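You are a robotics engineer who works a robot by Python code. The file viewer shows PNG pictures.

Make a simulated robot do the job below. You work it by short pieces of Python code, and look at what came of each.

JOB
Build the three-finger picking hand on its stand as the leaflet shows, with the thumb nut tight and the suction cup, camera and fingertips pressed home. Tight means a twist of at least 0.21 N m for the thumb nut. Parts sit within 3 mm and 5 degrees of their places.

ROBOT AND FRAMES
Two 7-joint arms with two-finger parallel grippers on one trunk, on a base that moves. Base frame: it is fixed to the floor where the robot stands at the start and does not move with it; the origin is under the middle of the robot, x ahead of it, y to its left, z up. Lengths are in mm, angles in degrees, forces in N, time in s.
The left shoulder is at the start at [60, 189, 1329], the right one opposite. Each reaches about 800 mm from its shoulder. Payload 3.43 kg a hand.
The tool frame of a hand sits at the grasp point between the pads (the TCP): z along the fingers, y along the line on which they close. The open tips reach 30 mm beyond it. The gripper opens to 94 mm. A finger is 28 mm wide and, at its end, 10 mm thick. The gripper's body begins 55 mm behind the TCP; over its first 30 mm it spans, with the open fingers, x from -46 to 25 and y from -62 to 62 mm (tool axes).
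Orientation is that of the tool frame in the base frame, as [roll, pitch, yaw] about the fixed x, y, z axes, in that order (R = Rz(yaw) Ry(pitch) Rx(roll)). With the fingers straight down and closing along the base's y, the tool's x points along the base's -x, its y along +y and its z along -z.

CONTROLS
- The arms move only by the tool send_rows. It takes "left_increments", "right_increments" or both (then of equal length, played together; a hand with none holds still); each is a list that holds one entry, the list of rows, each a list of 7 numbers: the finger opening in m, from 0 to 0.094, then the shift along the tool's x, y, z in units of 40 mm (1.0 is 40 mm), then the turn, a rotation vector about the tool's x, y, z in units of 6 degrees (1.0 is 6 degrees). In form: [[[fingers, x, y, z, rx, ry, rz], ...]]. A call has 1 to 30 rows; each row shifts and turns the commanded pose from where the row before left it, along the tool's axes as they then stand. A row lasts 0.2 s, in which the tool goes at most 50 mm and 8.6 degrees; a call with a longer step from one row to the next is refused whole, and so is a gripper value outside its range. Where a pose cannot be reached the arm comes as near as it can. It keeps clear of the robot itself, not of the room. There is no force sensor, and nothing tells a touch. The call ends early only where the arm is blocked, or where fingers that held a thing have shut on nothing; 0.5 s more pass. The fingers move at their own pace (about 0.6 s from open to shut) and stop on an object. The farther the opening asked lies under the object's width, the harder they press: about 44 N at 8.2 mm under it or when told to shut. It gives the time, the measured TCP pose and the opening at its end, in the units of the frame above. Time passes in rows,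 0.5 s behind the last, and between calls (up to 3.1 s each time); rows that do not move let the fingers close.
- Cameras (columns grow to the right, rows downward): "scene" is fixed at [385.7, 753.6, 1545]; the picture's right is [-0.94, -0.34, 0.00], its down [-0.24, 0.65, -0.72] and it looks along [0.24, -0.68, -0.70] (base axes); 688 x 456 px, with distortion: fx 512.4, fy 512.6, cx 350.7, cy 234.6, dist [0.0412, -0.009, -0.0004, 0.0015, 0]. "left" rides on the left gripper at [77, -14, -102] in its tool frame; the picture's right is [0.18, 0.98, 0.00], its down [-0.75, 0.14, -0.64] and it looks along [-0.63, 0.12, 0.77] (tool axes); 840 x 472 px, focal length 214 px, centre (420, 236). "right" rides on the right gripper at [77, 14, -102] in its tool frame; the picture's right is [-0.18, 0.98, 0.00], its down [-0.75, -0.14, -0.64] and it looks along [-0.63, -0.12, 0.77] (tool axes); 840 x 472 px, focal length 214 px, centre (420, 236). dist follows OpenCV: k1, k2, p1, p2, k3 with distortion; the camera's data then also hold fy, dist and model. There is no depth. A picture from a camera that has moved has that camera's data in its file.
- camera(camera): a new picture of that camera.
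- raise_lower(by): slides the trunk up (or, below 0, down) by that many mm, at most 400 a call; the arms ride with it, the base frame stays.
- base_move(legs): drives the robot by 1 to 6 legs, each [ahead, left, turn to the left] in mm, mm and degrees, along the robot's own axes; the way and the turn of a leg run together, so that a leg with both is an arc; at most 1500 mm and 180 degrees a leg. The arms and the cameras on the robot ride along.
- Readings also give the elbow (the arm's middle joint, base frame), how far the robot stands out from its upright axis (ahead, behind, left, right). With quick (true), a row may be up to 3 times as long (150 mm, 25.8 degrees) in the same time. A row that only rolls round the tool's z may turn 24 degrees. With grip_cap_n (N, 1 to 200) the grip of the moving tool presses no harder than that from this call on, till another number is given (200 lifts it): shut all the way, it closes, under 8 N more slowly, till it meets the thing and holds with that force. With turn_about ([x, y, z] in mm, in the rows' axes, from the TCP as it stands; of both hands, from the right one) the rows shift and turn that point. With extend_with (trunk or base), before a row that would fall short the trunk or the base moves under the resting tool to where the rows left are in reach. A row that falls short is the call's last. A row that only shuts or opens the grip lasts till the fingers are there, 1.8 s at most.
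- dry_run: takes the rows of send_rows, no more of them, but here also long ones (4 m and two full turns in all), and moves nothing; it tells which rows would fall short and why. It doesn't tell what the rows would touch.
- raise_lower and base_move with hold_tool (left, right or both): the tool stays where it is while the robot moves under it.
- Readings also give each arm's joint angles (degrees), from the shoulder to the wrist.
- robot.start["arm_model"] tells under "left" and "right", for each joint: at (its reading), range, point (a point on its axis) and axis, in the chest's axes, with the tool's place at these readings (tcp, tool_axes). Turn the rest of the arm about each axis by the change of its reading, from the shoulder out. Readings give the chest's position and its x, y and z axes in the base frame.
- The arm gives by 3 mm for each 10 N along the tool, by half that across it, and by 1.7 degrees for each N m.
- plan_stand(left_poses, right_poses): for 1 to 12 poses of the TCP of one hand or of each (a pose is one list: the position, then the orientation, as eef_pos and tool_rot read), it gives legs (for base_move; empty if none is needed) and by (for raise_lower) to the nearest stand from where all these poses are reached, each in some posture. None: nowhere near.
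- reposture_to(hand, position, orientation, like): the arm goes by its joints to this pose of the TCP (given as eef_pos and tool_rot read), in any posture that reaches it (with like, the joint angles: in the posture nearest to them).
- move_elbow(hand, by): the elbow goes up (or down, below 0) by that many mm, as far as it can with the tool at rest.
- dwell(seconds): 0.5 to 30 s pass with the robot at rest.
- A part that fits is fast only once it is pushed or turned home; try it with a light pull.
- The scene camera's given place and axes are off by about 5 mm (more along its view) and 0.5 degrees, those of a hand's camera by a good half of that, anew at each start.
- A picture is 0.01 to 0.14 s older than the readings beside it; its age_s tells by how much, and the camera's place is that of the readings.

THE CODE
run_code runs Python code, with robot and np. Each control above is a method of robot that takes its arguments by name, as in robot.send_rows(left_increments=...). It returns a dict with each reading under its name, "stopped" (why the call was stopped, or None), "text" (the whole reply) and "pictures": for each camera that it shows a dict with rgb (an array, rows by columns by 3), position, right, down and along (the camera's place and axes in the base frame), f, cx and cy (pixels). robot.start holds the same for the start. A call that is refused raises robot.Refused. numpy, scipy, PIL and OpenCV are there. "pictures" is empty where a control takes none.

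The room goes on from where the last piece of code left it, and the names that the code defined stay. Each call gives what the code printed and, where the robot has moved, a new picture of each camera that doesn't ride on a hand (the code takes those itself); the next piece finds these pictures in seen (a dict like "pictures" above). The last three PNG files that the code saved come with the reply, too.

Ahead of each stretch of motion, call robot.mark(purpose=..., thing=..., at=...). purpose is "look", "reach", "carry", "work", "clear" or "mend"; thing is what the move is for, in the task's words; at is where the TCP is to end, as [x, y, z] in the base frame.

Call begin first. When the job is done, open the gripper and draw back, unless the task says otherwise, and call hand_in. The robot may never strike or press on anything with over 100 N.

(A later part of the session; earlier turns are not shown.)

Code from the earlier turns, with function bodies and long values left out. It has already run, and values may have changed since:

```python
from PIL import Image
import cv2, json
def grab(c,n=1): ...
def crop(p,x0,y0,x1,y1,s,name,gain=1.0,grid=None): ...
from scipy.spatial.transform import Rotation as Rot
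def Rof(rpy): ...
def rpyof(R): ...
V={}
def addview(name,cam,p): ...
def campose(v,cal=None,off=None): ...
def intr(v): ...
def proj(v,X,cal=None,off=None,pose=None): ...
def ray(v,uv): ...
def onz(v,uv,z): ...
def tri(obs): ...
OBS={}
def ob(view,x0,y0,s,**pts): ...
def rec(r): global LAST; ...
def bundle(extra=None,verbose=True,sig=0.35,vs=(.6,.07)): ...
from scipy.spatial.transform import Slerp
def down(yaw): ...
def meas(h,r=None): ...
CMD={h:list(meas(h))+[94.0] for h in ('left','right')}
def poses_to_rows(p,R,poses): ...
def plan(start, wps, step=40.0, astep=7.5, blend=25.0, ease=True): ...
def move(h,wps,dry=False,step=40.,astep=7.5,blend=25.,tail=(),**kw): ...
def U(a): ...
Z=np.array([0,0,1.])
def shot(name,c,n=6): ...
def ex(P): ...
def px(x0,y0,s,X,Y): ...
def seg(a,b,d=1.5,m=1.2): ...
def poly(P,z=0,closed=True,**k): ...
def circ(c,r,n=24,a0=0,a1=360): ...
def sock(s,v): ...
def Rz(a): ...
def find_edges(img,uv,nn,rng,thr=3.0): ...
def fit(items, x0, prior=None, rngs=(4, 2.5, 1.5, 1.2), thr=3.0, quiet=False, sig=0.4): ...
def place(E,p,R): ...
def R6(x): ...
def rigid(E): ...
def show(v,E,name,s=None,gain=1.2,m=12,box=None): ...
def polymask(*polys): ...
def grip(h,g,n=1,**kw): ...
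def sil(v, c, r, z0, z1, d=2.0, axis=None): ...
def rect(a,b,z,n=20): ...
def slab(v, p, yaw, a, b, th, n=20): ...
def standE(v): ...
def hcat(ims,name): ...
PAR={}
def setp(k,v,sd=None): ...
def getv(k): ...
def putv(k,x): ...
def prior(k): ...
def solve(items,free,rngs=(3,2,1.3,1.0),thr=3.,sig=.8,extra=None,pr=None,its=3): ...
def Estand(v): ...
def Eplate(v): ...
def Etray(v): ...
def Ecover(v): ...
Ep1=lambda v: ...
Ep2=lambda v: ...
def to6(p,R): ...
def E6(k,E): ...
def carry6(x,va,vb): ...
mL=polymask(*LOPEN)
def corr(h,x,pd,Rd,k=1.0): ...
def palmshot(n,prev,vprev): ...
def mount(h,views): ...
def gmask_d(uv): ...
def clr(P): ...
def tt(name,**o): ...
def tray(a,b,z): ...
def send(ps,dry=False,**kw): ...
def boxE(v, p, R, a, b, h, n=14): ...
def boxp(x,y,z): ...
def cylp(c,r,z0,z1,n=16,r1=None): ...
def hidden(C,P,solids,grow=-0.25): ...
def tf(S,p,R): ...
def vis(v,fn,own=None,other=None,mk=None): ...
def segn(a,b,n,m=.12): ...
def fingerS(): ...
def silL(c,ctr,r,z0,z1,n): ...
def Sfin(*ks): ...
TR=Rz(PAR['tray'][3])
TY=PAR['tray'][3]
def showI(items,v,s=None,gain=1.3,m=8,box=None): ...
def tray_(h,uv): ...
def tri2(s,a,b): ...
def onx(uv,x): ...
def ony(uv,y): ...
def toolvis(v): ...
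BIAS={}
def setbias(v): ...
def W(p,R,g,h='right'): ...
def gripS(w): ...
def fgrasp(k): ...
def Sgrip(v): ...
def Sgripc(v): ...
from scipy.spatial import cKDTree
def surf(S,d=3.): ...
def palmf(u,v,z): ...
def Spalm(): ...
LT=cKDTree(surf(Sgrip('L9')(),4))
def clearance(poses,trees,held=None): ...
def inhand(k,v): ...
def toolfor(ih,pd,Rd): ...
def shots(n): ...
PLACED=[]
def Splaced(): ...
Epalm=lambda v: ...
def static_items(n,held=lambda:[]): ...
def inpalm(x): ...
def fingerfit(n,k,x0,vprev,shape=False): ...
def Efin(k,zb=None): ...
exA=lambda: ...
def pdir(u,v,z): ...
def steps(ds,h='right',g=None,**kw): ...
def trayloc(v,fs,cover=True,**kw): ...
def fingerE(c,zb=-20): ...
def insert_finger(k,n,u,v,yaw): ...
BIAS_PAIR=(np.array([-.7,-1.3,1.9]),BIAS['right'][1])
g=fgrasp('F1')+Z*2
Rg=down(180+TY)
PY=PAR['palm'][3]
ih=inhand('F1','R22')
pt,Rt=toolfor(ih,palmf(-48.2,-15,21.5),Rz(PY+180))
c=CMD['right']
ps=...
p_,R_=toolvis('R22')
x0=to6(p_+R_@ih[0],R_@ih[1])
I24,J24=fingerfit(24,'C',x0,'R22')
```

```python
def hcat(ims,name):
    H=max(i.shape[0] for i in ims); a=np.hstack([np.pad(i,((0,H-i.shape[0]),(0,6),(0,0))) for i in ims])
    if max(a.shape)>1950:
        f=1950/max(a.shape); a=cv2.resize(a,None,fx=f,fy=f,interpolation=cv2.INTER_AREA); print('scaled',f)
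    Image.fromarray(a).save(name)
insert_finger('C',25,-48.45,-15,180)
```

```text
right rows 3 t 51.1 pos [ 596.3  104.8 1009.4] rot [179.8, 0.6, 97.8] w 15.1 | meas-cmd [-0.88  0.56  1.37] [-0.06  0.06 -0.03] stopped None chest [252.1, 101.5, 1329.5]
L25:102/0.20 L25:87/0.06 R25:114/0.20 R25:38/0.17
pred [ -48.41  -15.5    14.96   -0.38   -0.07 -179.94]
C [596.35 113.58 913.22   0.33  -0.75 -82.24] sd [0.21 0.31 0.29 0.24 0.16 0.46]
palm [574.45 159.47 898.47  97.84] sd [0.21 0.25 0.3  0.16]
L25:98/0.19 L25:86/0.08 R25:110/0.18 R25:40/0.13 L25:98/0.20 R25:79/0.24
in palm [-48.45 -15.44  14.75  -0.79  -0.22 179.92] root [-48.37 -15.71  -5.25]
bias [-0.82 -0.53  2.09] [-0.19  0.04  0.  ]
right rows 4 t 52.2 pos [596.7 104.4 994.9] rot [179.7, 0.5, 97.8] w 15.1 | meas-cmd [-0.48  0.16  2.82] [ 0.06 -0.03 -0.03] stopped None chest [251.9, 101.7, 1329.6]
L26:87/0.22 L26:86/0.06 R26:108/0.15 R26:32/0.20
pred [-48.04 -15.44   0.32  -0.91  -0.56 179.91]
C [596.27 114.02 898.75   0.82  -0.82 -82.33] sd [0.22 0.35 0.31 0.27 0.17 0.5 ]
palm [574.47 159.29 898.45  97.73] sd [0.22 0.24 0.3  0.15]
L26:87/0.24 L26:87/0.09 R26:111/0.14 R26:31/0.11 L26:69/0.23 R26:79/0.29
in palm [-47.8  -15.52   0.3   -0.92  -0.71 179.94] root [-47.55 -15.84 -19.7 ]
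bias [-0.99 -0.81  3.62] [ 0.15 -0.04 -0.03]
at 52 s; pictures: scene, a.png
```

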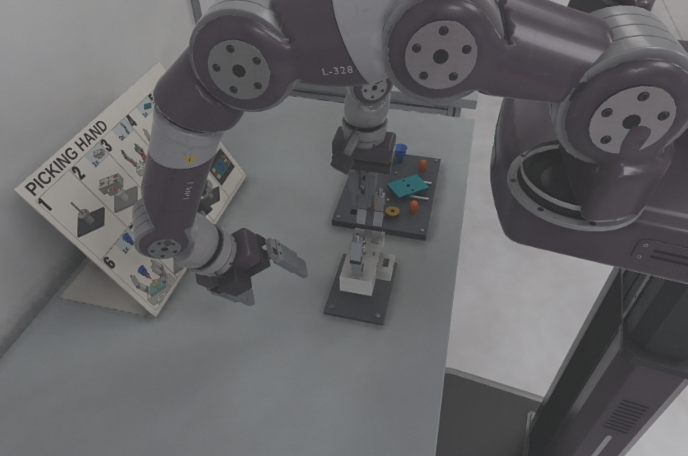

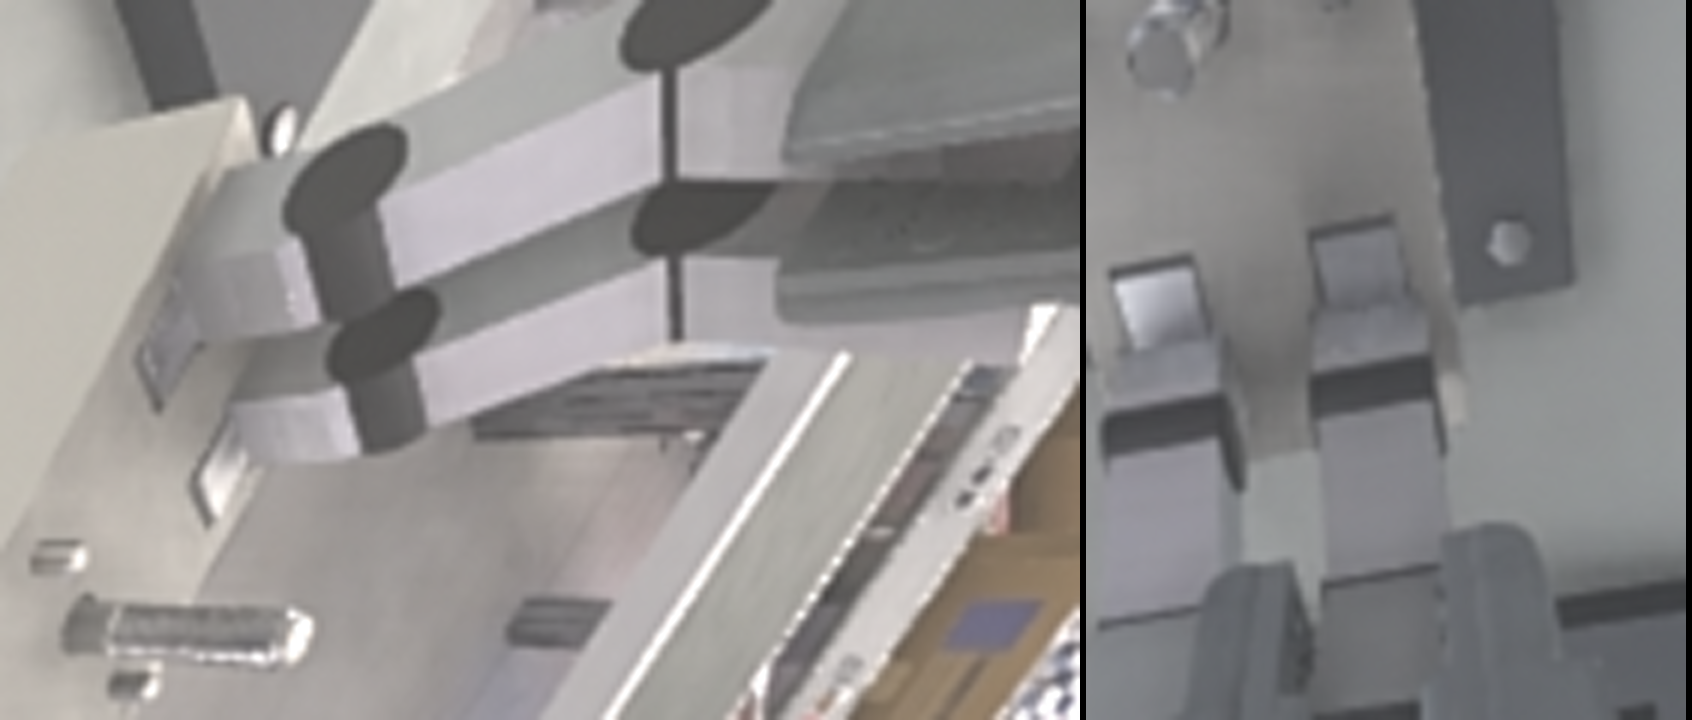

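```python
PLACED.append(Sfin('C'))
setp('ch',[4.6,0,19,3,0,-19,3])
def Ech(v):
    x=PAR['cover'];h=PAR['ch']; return place(np.vstack([circ((0,0,0),h[0],16),circ((h[1],h[2],0),h[3],12),circ((h[4],h[5],0),h[6],12)]),x[:3],Rz(x[3]))
solve([(v,Ech,None) for v in ('R9','R10','R16','R1','R5')],['ch'],rngs=(1.5,1))
CV=PAR['cover']; CR=Rz(CV[3])
for n,o in (('railA',dict(R1=(717,289),S0=(978,662),L0=(587,165))),('railB',dict(R1=(472,398),S0=(1006,521),L0=(406,156)))):
    X=tt(n,**o)
    for a in (0,40,60,80,100): print('   ',CR.T@(X+TR[:,0]*a-CV[:3]))
for k in ('p1','p2'): print(k,CR.T@(tri(OBS[k])[0]-CV[:3]))
for d in (5,6,7): print(d,CR.T@(onz('L1',px(10,0,6,913,262),CV[2]-d)-CV[:3]))
def ortho(v,p,R,ext,s=8,gain=1.2):
    a=np.arange(-ext[0],ext[0],1/s); b=np.arange(ext[1],-ext[1],-1/s); A,B=np.meshgrid(a,b)
    uv=proj(v,p+A[...,None]*R[:,0]+B[...,None]*R[:,1]).astype(np.float32)
    return np.clip(cv2.remap(V[v]['rgb'],uv[...,0],uv[...,1],cv2.INTER_CUBIC)*gain,0,255).astype(np.uint8)
hcat([ortho('R1',CV[:3]-Z*6,CR,(60,50)),ortho('R12',np.array([574.63,160.5,904.4]),Rz(96.83),(20,30),12),ortho('L2',np.r_[PAR['palm2'][:2],PAR['palmz']+6],Rz(PAR['palm2'][2]),(20,30),12,1)],'a.png')
```

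```text
ch [  4.62   0.15  19.01   2.94  -0.01 -18.92   3.  ] sd [0.07 0.18 0.18 0.13 0.12 0.13 0.09]
R9:40/0.08 R10:34/0.14 R16:25/0.13 R1:40/0.34 R5:40/0.32
railA [ 516.29 -110.75  827.04] tray [-90.42  28.28   8.28] 0.2
    [-21.5   51.21  -7.63]
    [ 9.01 25.34 -7.63]
    [24.26 12.4  -7.63]
    [39.51 -0.53 -7.63]
    [ 54.77 -13.47  -7.63]
railB [ 523.28 -166.33  827.17] tray [-90.13 -27.74   8.42] 0.1
    [-57.51   8.31  -7.5 ]
    [-27.01 -17.57  -7.5 ]
    [-11.75 -30.5   -7.5 ]
    [  3.5  -43.44  -7.5 ]
    [ 18.75 -56.37  -7.5 ]
p1 [ -7.81 -64.5  -10.98]
p2 [57.42 12.71 -8.85]
5 [ 40.27 -24.09  -5.  ]
6 [ 39.71 -24.79  -6.  ]
7 [ 39.16 -25.49  -7.  ]
at 52 s; pictures: a.png
```

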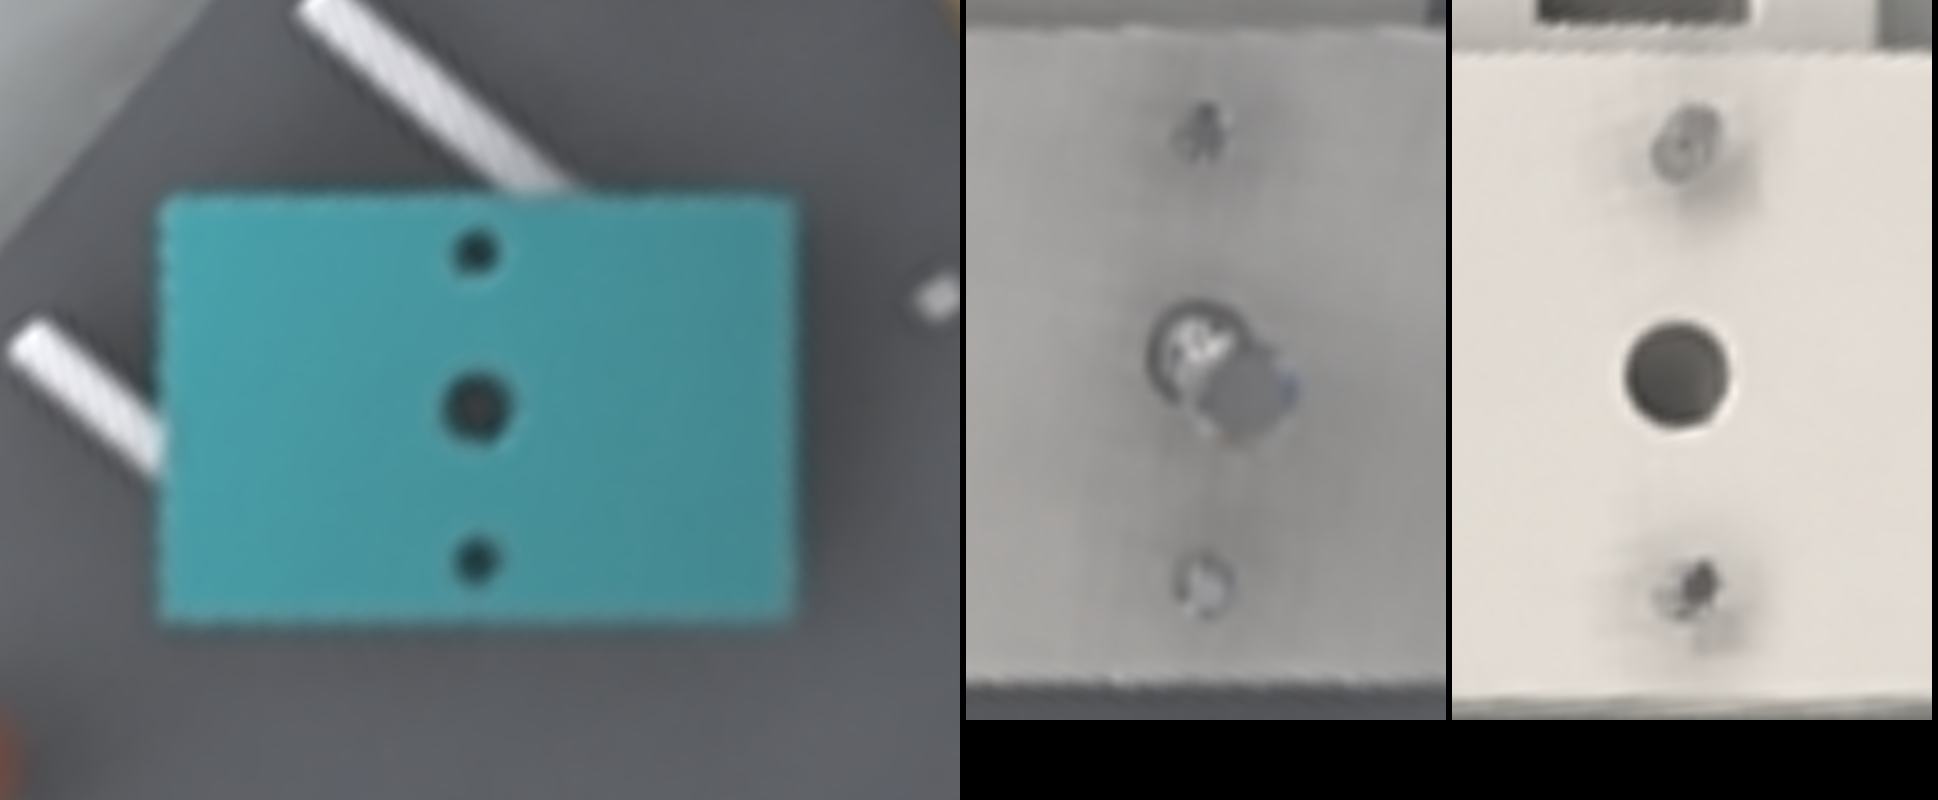

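```python
robot.mark(purpose='clear',thing='third finger',at=(CMD['right'][0]+Z*50).tolist())
grip('right',19.5)
c=CMD['right']; BIAS['right']=(np.array([-.3,-1.2,1.9]),BIAS['right'][1])
g=np.r_[CV[:2],858.]; Rg=down(CV[3])
ps=plan(c,[(c[0]+Z*38,c[1],19.5),(c[0]+Z*56,c[1],19.5),W(g+Z*70,Rg,72),W(g+Z*16,Rg,72)],blend=22)
ps=[(c[0]+Z*4,c[1],19.5)]+ps
ps=[(p,R,19.5 if i<4 else w) for i,(p,R,w) in enumerate(ps)]
clearance(ps,{'A':cKDTree(surf(Splaced(),2))})
print([p[0].round() for p in ps[:7]])
```

```text
right rows 1 t 52.7 pos [596.7 104.  992.6] rot [179.8, 0.5, 97.8] w 19.9 | meas-cmd [-0.48 -0.24  0.52] [ 0.04  0.07 -0.03] stopped None chest [252.6, 101.3, 1329.4]
A [  1   1   7   9  24  48  73  81 102 133 153 148 147]
[array([597., 104., 996.]), array([ 597.,  104., 1005.]), array([ 597.,  104., 1035.]), array([ 595.,   85., 1038.]), array([ 591.,   53., 1021.]), array([ 587.,   21., 1004.]), array([583., -11., 988.])]
at 53 s; pictures: scene
```

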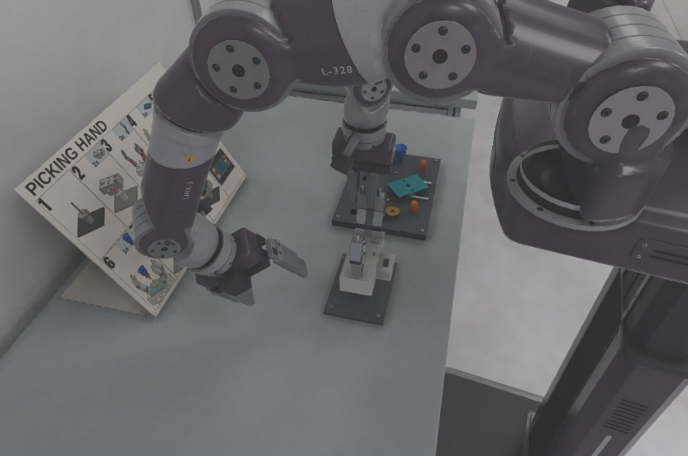

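```python
pre=[(c[0]+Z*d,c[1],19.5) for d in (4,14,30,46)]
ps=pre+plan(pre[-1],[(c[0]+Z*52+pdir(-25,0,0),c[1],19.5),W(g+Z*70,Rg,72),W(g+Z*14,Rg,72)],blend=22)
robot.mark(purpose='reach',thing='cover',at=g.tolist())
send({'right':ps})
shots(27); 
setp('cover',[*CV[:4],39,26,8])
def Scover(k): return lambda: tf([boxp((-39,39),(-26,26),(-8,0))],PAR[k][:3],R6(PAR[k]))
COVE=np.vstack([rect(39,26,0,16),circ((0,0,0),4.6,16),circ((0,19,0),3,10),circ((0,-19,0),3,10)])
setp('CV',[*CV[:3],0,0,CV[3]],[2,2,2,.3,.3,1])
I=[vis('R27',E6('CV',COVE),None,Sgripc('R27'))]
solve(I,['v:R27'],rngs=(4,2.5,1.5,1)); setbias('R27'); print(CR.T@(toolvis('R27')[0]-g),rpyof(toolvis('R27')[1]))
crop(V['R27'],0,0,840,472,2,'right.png',1.3); crop(V['L27'],440,0,840,260,4,'left.png',1.1);
```

```text
right rows 15 t 56.7 pos [ 569.7 -130.4  871.2] rot [179.9, 0.2, 47.2] w 72.1 | meas-cmd [ 0.94 -1.81  1.1 ] [-0.06  0.02 -0.01] stopped None chest [252.5, 100.5, 1331.7]
v:R27 [ 0.47 -0.98  0.4   0.05  0.03 -0.  ] sd [0.23 0.24 0.34 0.07 0.07 0.08]
R27:99/0.13
bias [ 0.06 -1.73  2.93] [-0.05  0.01 -0.12]
[-0.14 -0.63 15.03] [179.9    0.18  47.1 ]
at 57 s; pictures: scene, right.png, left.png
```

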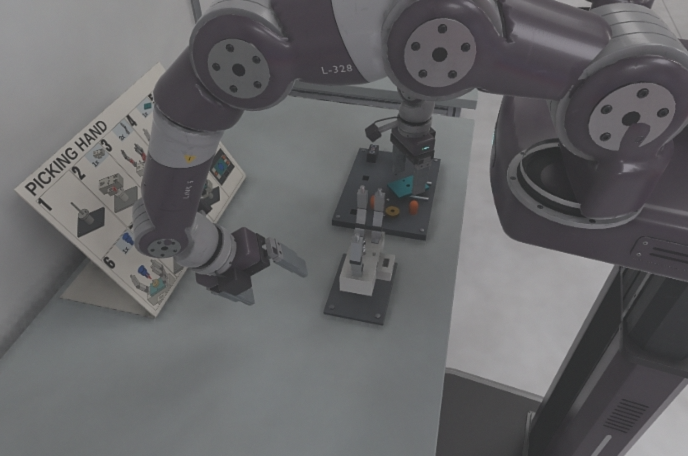

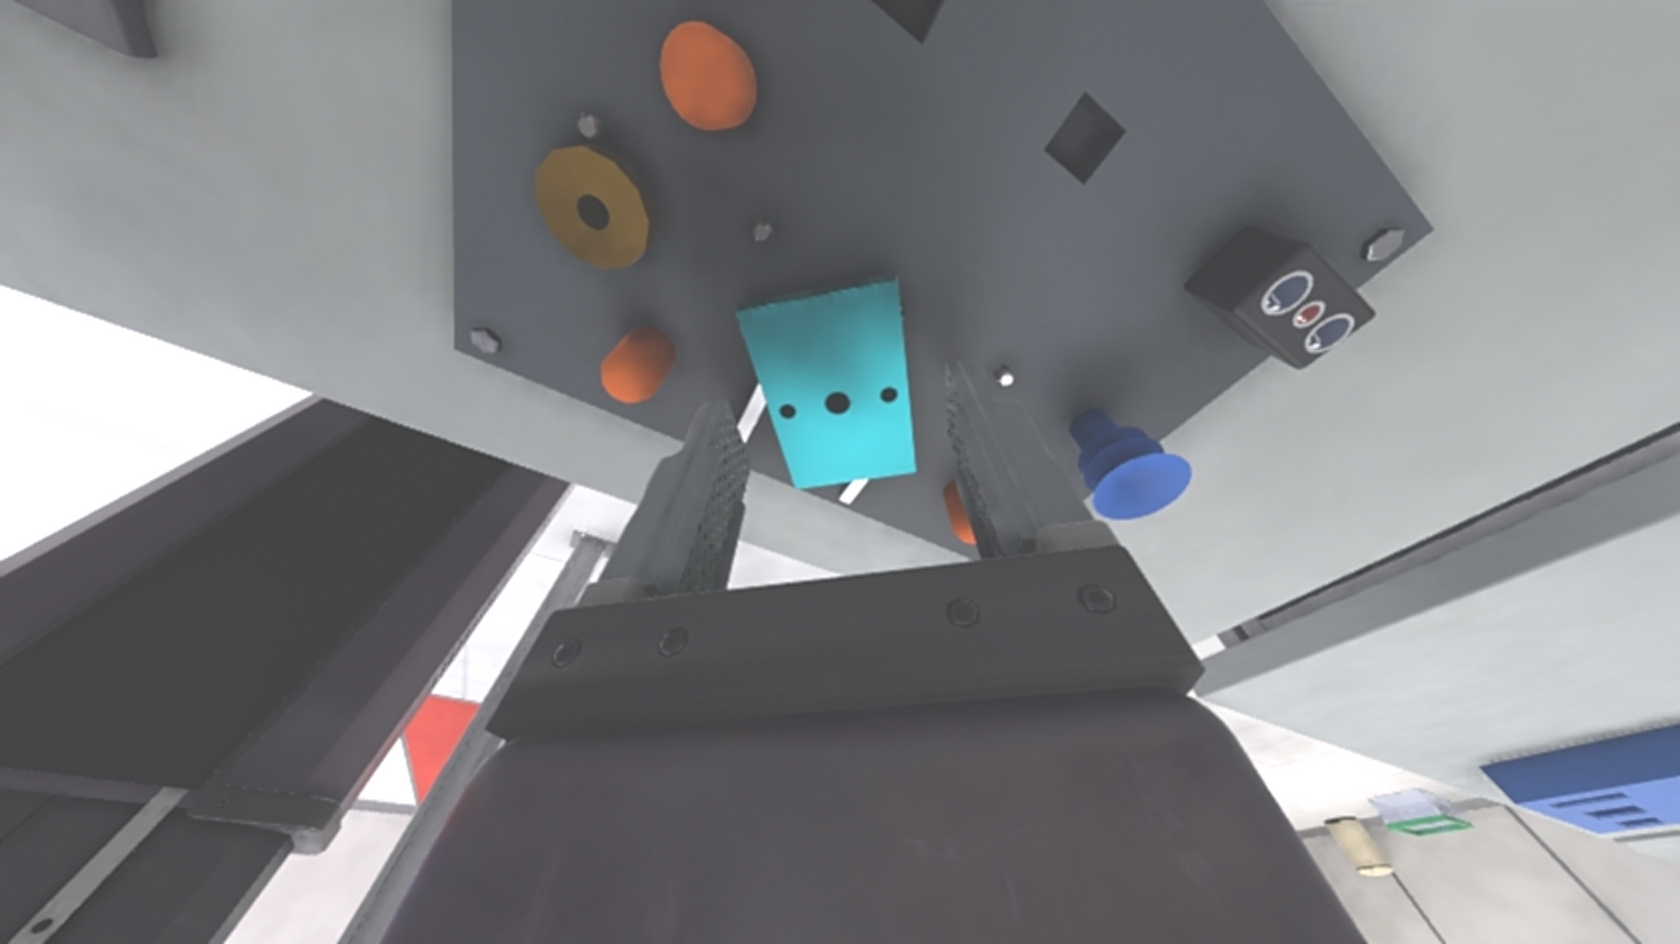

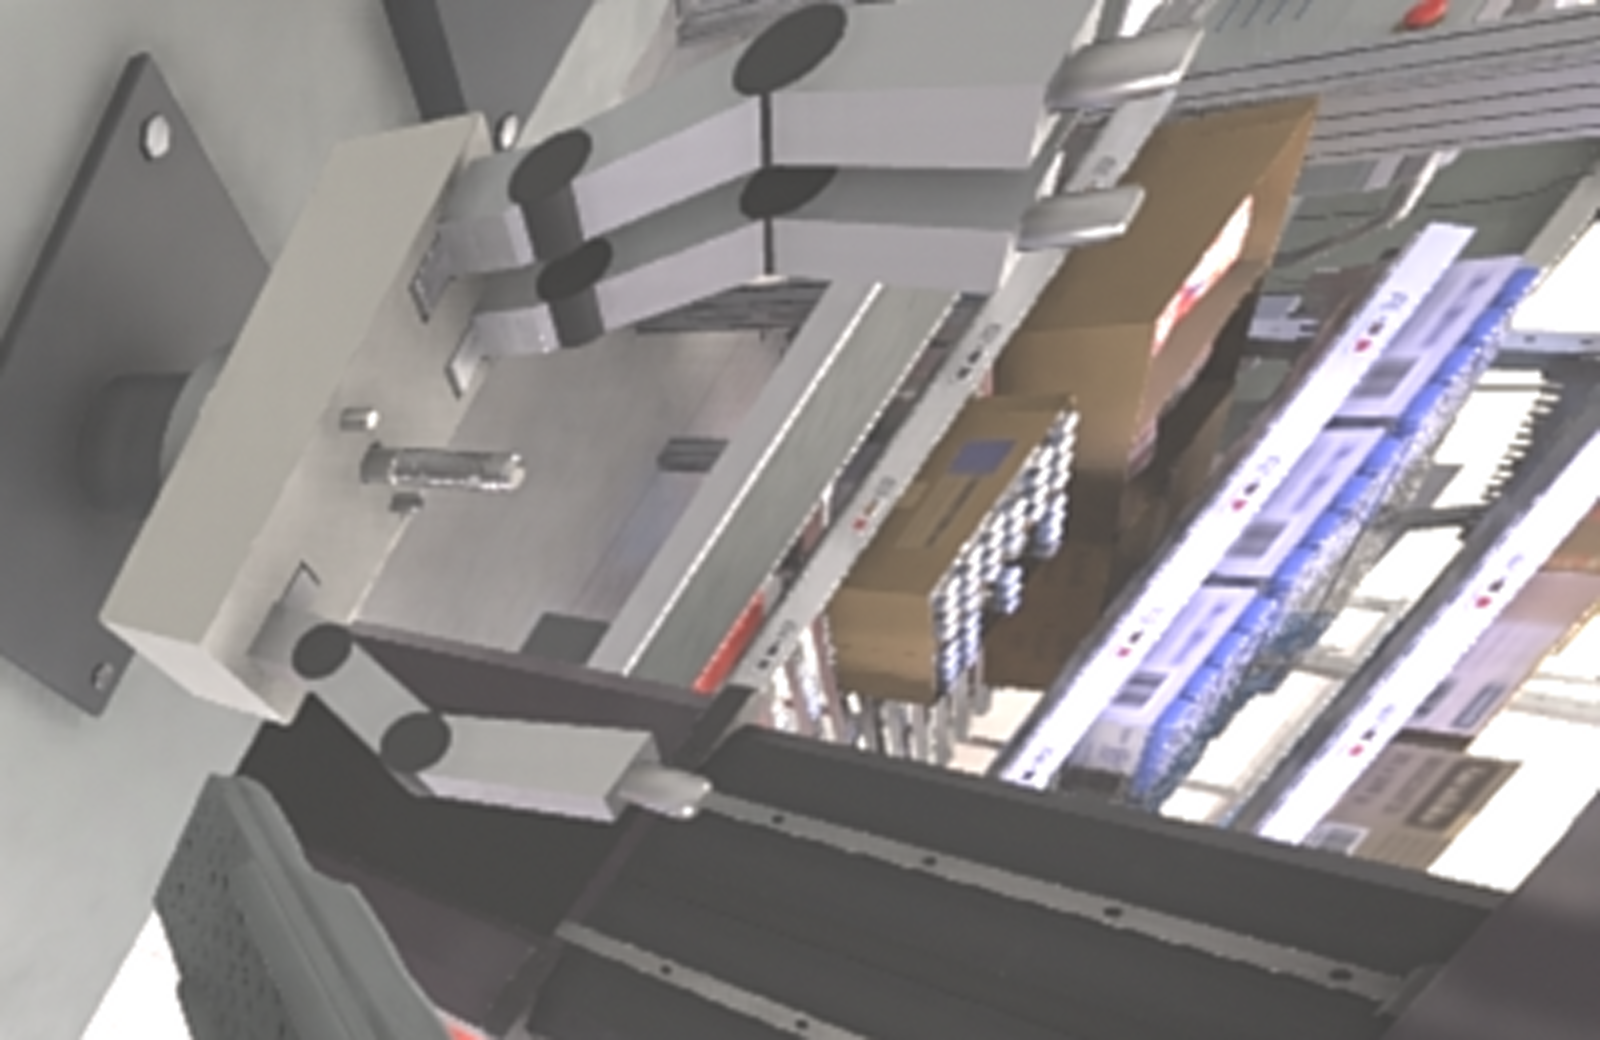

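```python
g[2]=857.4
send({'right':[W(g+Z*5,Rg,68),W(g,Rg,64)]})
grip('right',0,grip_cap_n=25)
shot('R28','right')
solve([vis('R28',Etray,None,Sgripc('R28'),lambda uv:uv[:,1]<175)],['v:R28'],rngs=(4,2.5,1.5,1))
I=[vis('R28',E6('CV',COVE),None,Sgripc('R28'))]
setp('CV',PAR['CV'],[2,2,2,1,1,1]); solve(I,['CV'],rngs=(4,2.5,1.5,1)); setbias('R28')
ih=inhand('CV','R28'); print(ih[0],rpyof(ih[1]))
hcat([showI(I,'R28',6,1.3,30)],'a.png')
```

```text
right rows 2 t 57.4 pos [ 567.7 -128.9  856.3] rot [-180.0, 0.2, 47.2] w 63.9 | meas-cmd [-0.7  -0.84  1.83] [-0.2   0.14 -0.1 ] stopped None chest [253.1, 101.5, 1329.3]
right rows 1 t 58.4 pos [ 567.7 -129.1  855.5] rot [-180.0, 0.3, 47.2] w 51.6 | meas-cmd [-0.7  -1.04  1.03] [-0.27  0.21 -0.1 ] stopped None chest [252.6, 101.6, 1329.4]
v:R28 [-0.53 -0.41  0.01  0.02 -0.04 -0.04] sd [0.41 0.48 0.38 0.08 0.07 0.07]
R28:17/0.09
CV [ 566.57 -130.01  835.63   -0.18   -0.13   47.13] sd [0.24 0.19 0.47 0.47 0.54 0.27]
R28:82/0.13
bias [-2.41 -1.97  3.09] [-0.35  0.31 -0.25]
[ 0.57  0.43 21.93] [179.76   0.38  -0.08]
at 58 s; pictures: scene, a.png
```

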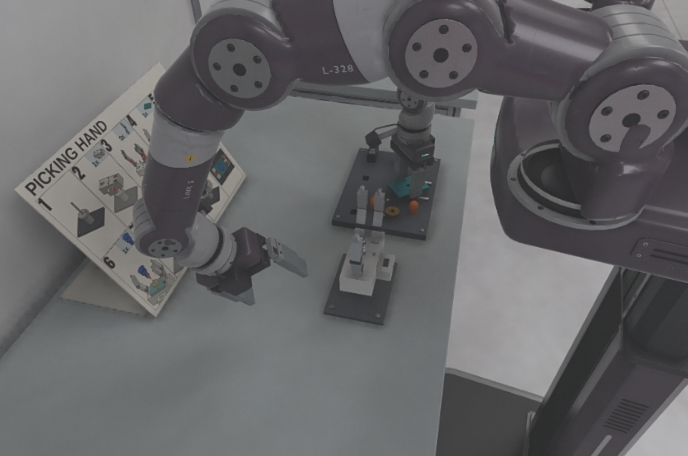

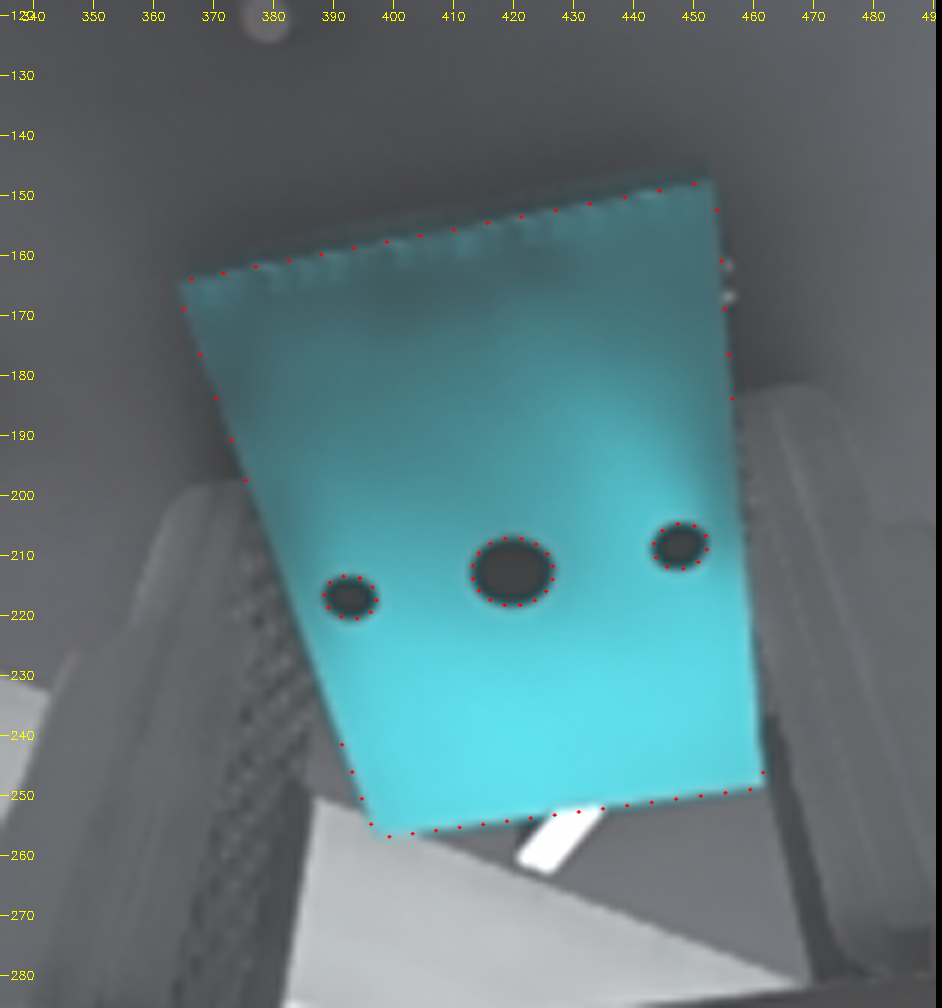

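```python
ST=np.r_[PAR['stand'][:2],0]; PY=PAR['palm'][3]
BIAS['right']=(np.array([-.9,-.8,1.9]),Rot.from_rotvec(np.radians([0,.1,0])).as_matrix())
pt,Rt=toolfor(ih,ST+Z*946,Rz(PY))
c=CMD['right']
ps=plan(c,[(c[0]+Z*50,c[1],0),W([572,30,1050],down(88),0),W(pt+Z*88,Rt,0),W(pt+Z*5,Rt,0)],blend=28)+[W(pt,Rt,0)]
clearance(ps,{'left':LT,'palm':cKDTree(surf(Spalm())),'F':cKDTree(surf(Splaced()))},(tf([boxp((-39,39),(-26,26),(-8,0))],*ih),52))
```

```text
left [313 312 289 261 241 216 201 189 157 123  95  75  71  71  72]
palm [167 175 152 125 107 101 110 111  94  89  83  51  21   8   3]
F [146 148 124  98  85  61  41  22  21  23  20  10  15  13  11]
at 58 s; pictures: none, as the robot has not moved
```

```python
def dense(ps,h='right',n=3):
    out=[];a=tuple(CMD[h])
    for b in ps:
        sl=Slerp([0,1],Rot.from_matrix(np.array([a[1],b[1]])))
        out+=[(a[0]+(b[0]-a[0])*t,sl(t).as_matrix(),b[2]) for t in np.arange(1,n+1)/n]; a=b
    return out
ps=plan(c,[(c[0]+Z*50,c[1],0),W([572,30,1054],down(88),0),W(pt+Z*98,Rt,0),W(pt+Z*5,Rt,0)],blend=24)+[W(pt,Rt,0)]
clearance(dense(ps,n=2),{'F':cKDTree(surf(Splaced()))},(tf([boxp((-39,39),(-26,26),(-8,0))],*ih),52))
robot.mark(purpose='carry',thing='cover',at=(pt-Z*40).tolist())
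send({'right':ps})
shots(29)
def Ecv(v):
    x=PAR['CV']; R=R6(x); c=R.T@(campose(v)[0]-x[:3]); E=rect(39,26,-8,16)
    keep=np.repeat([c[1]>60,c[1]<-60,c[0]>100,c[0]<-100],16); E[~keep,2]=0
    return place(np.vstack([COVE,E]),x[:3],R)
def heldfit(n,k,x0,vprev,E,S,sd=[1.,1.,1.,.7,.7,.7],more=()):
    L,R_=f'L{n}',f'R{n}'
    setp(k,carry6(x0,vprev,R_),sd)
    I=static_items(n,S)
    solve(I,['v:'+L,'v:'+R_],rngs=(4,2.5,1.5),its=2,pr=[])
    setp(k,carry6(x0,vprev,R_),sd); print('pred',inpalm(PAR[k]))
    J=[vis(v,E,S,lambda:Sgripc(R_)()+Splaced()+Spalm()[:1],m) for v,m in ((L,mL),(R_,None))]
    solve(I+J+list(more),[k,'palm','v:'+L,'v:'+R_],rngs=(2.5,1.5,1.0),its=2,pr=[k,'palm'])
    print('in palm',inpalm(PAR[k]),'off rod',Rz(PAR['palm'][3]).T@(PAR[k][:3]-ST)); setbias(R_)
    return I,J
I29,J29=heldfit(29,'CV',PAR['CV'].copy(),'R28',Ecv,Scover('CV'))
hcat([showI(J29+I29,'L29',4,1.1,box=(460,10,680,220)),showI(J29+I29,'R29',4,1.3,20)],'a.png')
```

```text
F [146 146 147 148 138 128 114 102  93  88  79  68  58  48  39  32  24  26  27  29  31  32  26  23  14  10  12  15  15  13  12  11]
right rows 16 t 62.0 pos [574.8 159.6 965.6] rot [-179.7, 0.2, 97.4] w 51.6 | meas-cmd [-0.66 -0.76 -0.43] [ 0.17  0.19 -0.25] stopped None chest [252.4, 101.9, 1328.9]
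L29:78/0.14 L29:87/0.06 R29:28/0.21 R29:61/0.14
pred [-0.18  0.15 47.33 -0.12 -0.15 -0.38]
CV [574.2  158.73 945.11   0.07   0.14  97.12] sd [0.22 0.22 0.26 0.18 0.28 0.19]
palm [574.25 159.27 898.14  97.38] sd [0.27 0.2  0.3  0.26]
L29:80/0.14 L29:87/0.06 R29:29/0.15 R29:61/0.14 L29:82/0.16 R29:107/0.14
in palm [-0.52  0.12 46.97  0.13 -0.08 -0.26] off rod [ -1.2    0.8  945.11]
bias [-1.45 -1.77  1.66] [ 0.15  0.   -0.4 ]
at 62 s; pictures: scene, a.png
```

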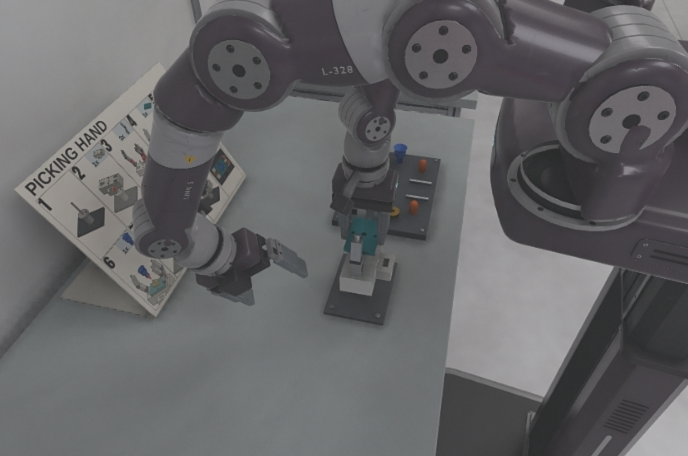

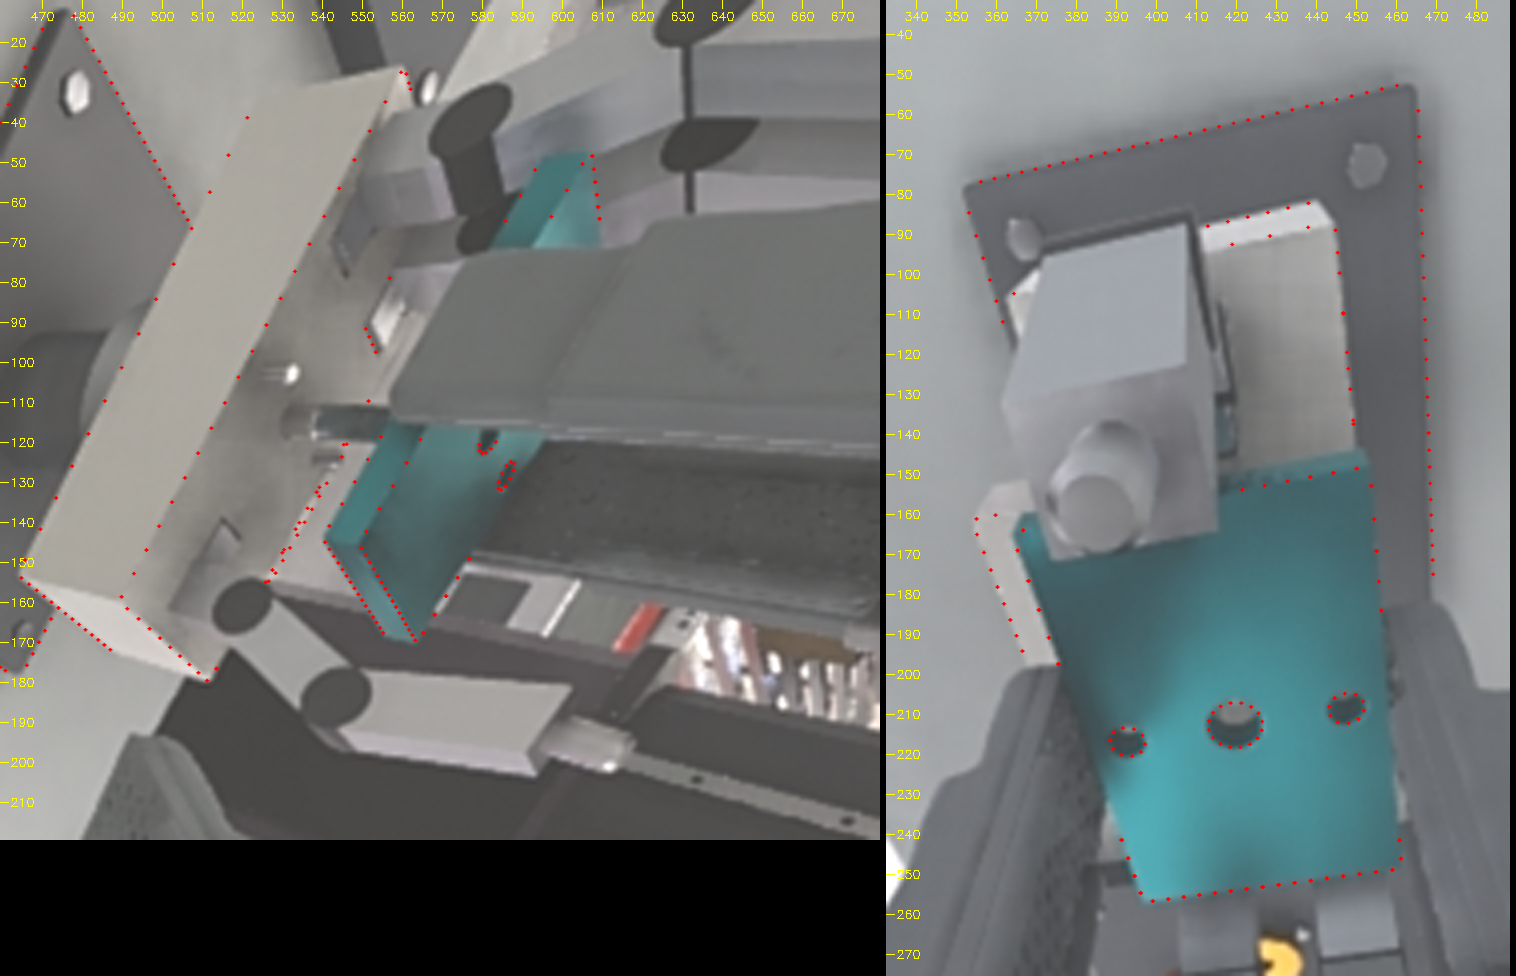

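```python
steps([(.75,-.55,-1.5),(.75,-.55,-4),(.75,-.55,-8)])
shots(30)
I30,J30=heldfit(30,'CV',PAR['CV'].copy(),'R29',Ecv,Scover('CV'))
crop(V['R30'],380,180,460,240,10,'a.png',1.3);
```

```text
right rows 3 t 63.0 pos [575.6 161.2 959.7] rot [-179.7, 0.2, 97.4] w 51.6 | meas-cmd [-0.31  0.02  1.67] [ 0.17  0.19 -0.25] stopped None chest [252.5, 102.0, 1328.9]
L30:68/0.11 L30:87/0.06 R30:31/0.26 R30:58/0.10
pred [ 0.58 -1.41 39.92  0.19 -0.04 -0.15]
CV [575.65 160.07 938.04   0.17   0.33  97.21] sd [0.22 0.22 0.26 0.18 0.28 0.19]
palm [574.54 159.41 898.45  97.42] sd [0.28 0.2  0.32 0.25]
L30:67/0.12 L30:87/0.07 R30:28/0.19 R30:58/0.11 L30:82/0.16 R30:101/0.11
in palm [ 0.5  -1.18 39.59  0.3  -0.21 -0.21] off rod [ -0.07  -0.81 938.04]
bias [-0.4  -1.22  2.46] [ 0.09  0.07 -0.29]
at 63 s; pictures: scene, a.png
```

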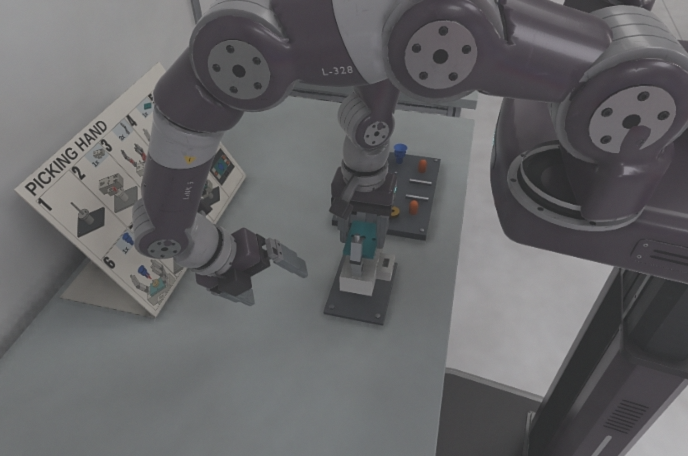

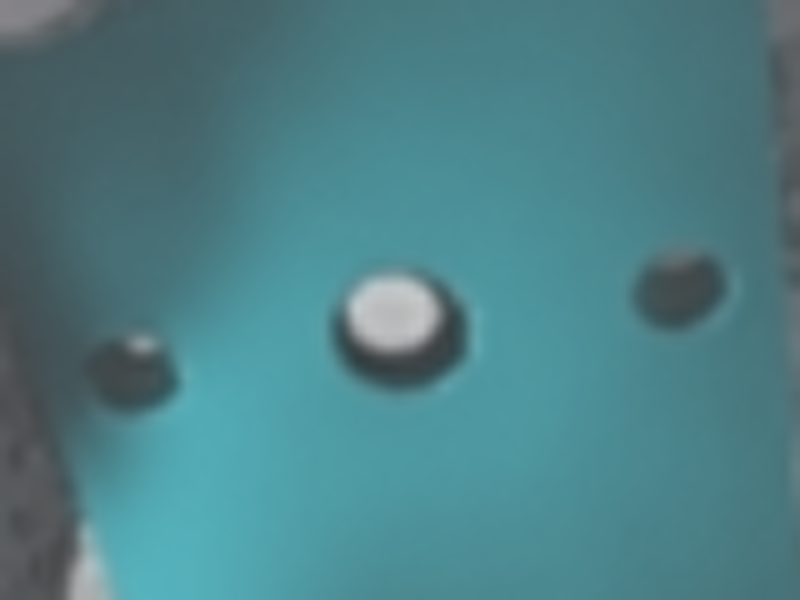

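```python
steps([(-.4,.8,-3),(-.4,.9,-10),(-.4,.9,-18),(-.4,.9,-23.5),(-.4,.9,-28)])
shots(31)
I31,J31=heldfit(31,'CV',PAR['CV'].copy(),'R30',Ecv,Scover('CV'))
y=inpalm(PAR['CV'])
if y[2]<12.8:
    steps([(-y[0]*.5,-y[1]*.5,-2),(-y[0]*.5,-y[1]*.5,-(y[2]-7))])
    shots(32)
    I32,J32=heldfit(32,'CV',PAR['CV'].copy(),'R31',Ecv,Scover('CV'))
    hcat([crop(V['L32'],470,20,640,200,5,None,1.2),crop(V['R32'],340,120,500,290,5,None,1.3)],'a.png')
```

```text
right rows 5 t 64.4 pos [574.8 160.7 930.8] rot [-179.7, 0.2, 97.4] w 51.6 | meas-cmd [-0.27  0.04  0.77] [ 0.17  0.19 -0.25] stopped None chest [252.5, 101.9, 1328.9]
L31:52/0.13 L31:87/0.05 R31:29/0.28 R31:56/0.12
pred [ 0.24 -0.01 11.64  0.3  -0.12 -0.17]
CV [574.6  159.24 909.63  -0.03   0.2   97.16] sd [0.21 0.24 0.27 0.27 0.33 0.22]
palm [574.58 159.41 898.42  97.63] sd [0.26 0.19 0.31 0.22]
L31:53/0.09 L31:87/0.05 R31:22/0.22 R31:56/0.11 L31:50/0.20 R31:81/0.15
in palm [-0.17  0.   11.21  0.2   0.   -0.48] off rod [ -0.75   0.34 909.63]
bias [-0.79 -1.04  2.54] [-0.02  0.04 -0.24]
right rows 2 t 65.0 pos [574. 160. 928.] rot [-179.8, 0.1, 97.4] w 51.6 | meas-cmd [-1.06 -0.75  2.17] [ 0.28  0.1  -0.25] stopped None chest [252.4, 101.8, 1329.0]
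L32:53/0.11 L32:87/0.06 R32:26/0.28 R32:56/0.07
pred [-0.13  0.3   7.5   0.04 -0.12 -0.44]
CV [574.35 159.23 906.04   0.3    0.25  97.07] sd [0.23 0.31 0.32 0.3  0.39 0.28]
palm [574.57 159.51 898.33  97.48] sd [0.26 0.19 0.3  0.23]
L32:54/0.11 L32:87/0.06 R32:22/0.15 R32:56/0.07 L32:33/0.30 R32:64/0.19
in palm [-0.25  0.26  7.71  0.21 -0.33 -0.41] off rod [ -0.73   0.59 906.04]
bias [-1.14 -1.15  2.97] [ 0.12 -0.1  -0.21]
at 65 s; pictures: scene, a.png
```

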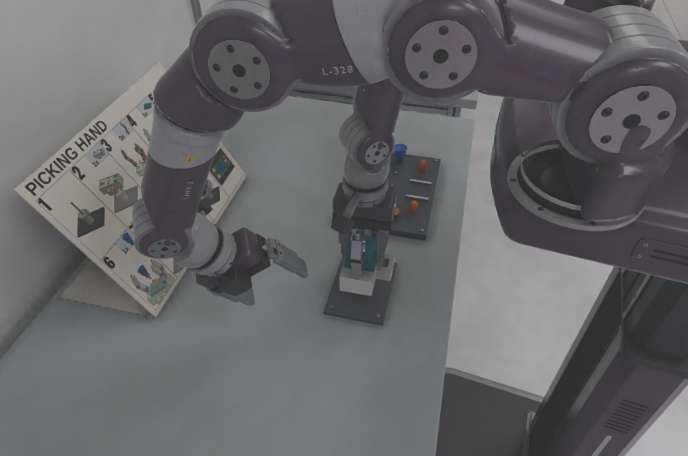

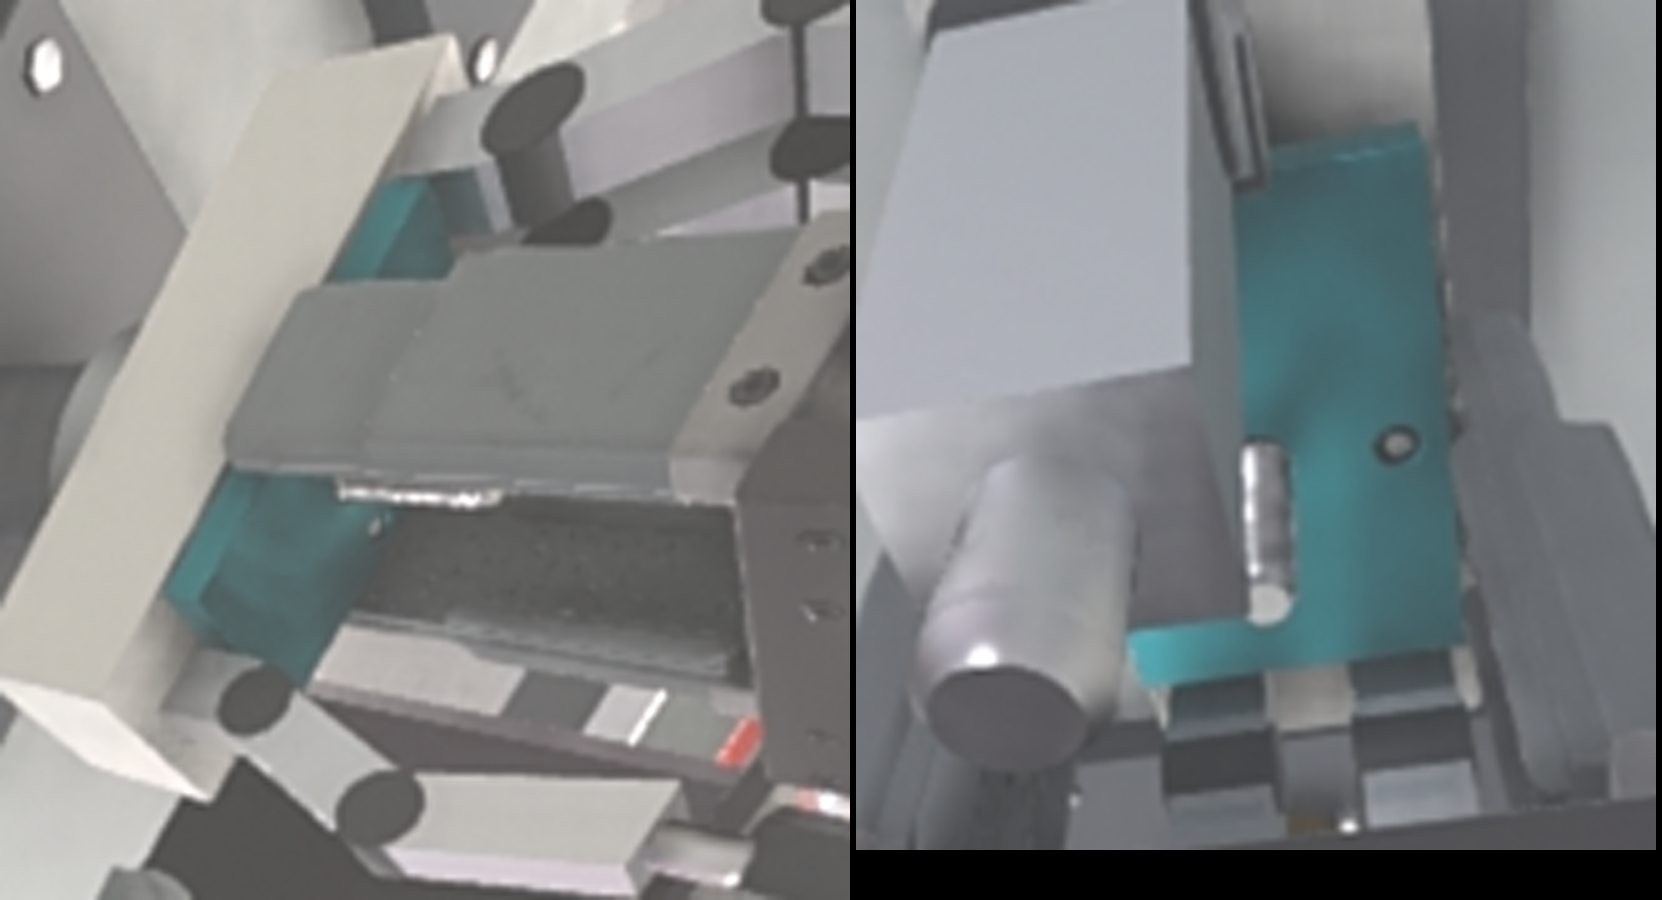

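```python
def ngon(r,z,n=12,k=4):
    P=[(r/np.cos(np.pi/n)*np.cos(2*np.pi*(i+.5)/n),r/np.cos(np.pi/n)*np.sin(2*np.pi*(i+.5)/n),z) for i in range(n)]
    return np.vstack([segn(P[i-1],P[i],k,.2) for i in range(n)])
N0=tri(OBS['nut'])[0]
setp('nut0',[*N0,0,16,4.3])
En0=lambda v: place(np.vstack([circ((0,0,0),PAR['nut0'][4],48),circ((0,0,0),PAR['nut0'][5],16)]),PAR['nut0'][:3],np.eye(3))
solve([(v,En0,None) for v in ('R9','R10','R16','R27','L1','R1')],['nut0'],rngs=(3,2,1.5))
N0=PAR['nut0'][:3].copy()
hcat([ortho(v,N0,np.eye(3),(24,24),13,1.3) for v in ('R10','R27','R22')],'a.png')
hcat([crop(V['R22'],530,0,610,50,9,None,1.8,10),crop(V['S0'],378,200,405,225,18,None,1.8,10),crop(V['L27'],520,100,580,135,12,None,1.2,10)],'b.png')
```

```text
nut0 [576.45 -38.63 833.11   0.    14.78   4.14] sd [  0.05   0.05   0.15 100.     0.04   0.06]
R9:64/0.16 R10:64/0.18 R16:46/0.25 R27:64/0.29 L1:64/0.14 R1:64/0.14
at 65 s; pictures: a.png, b.png
```

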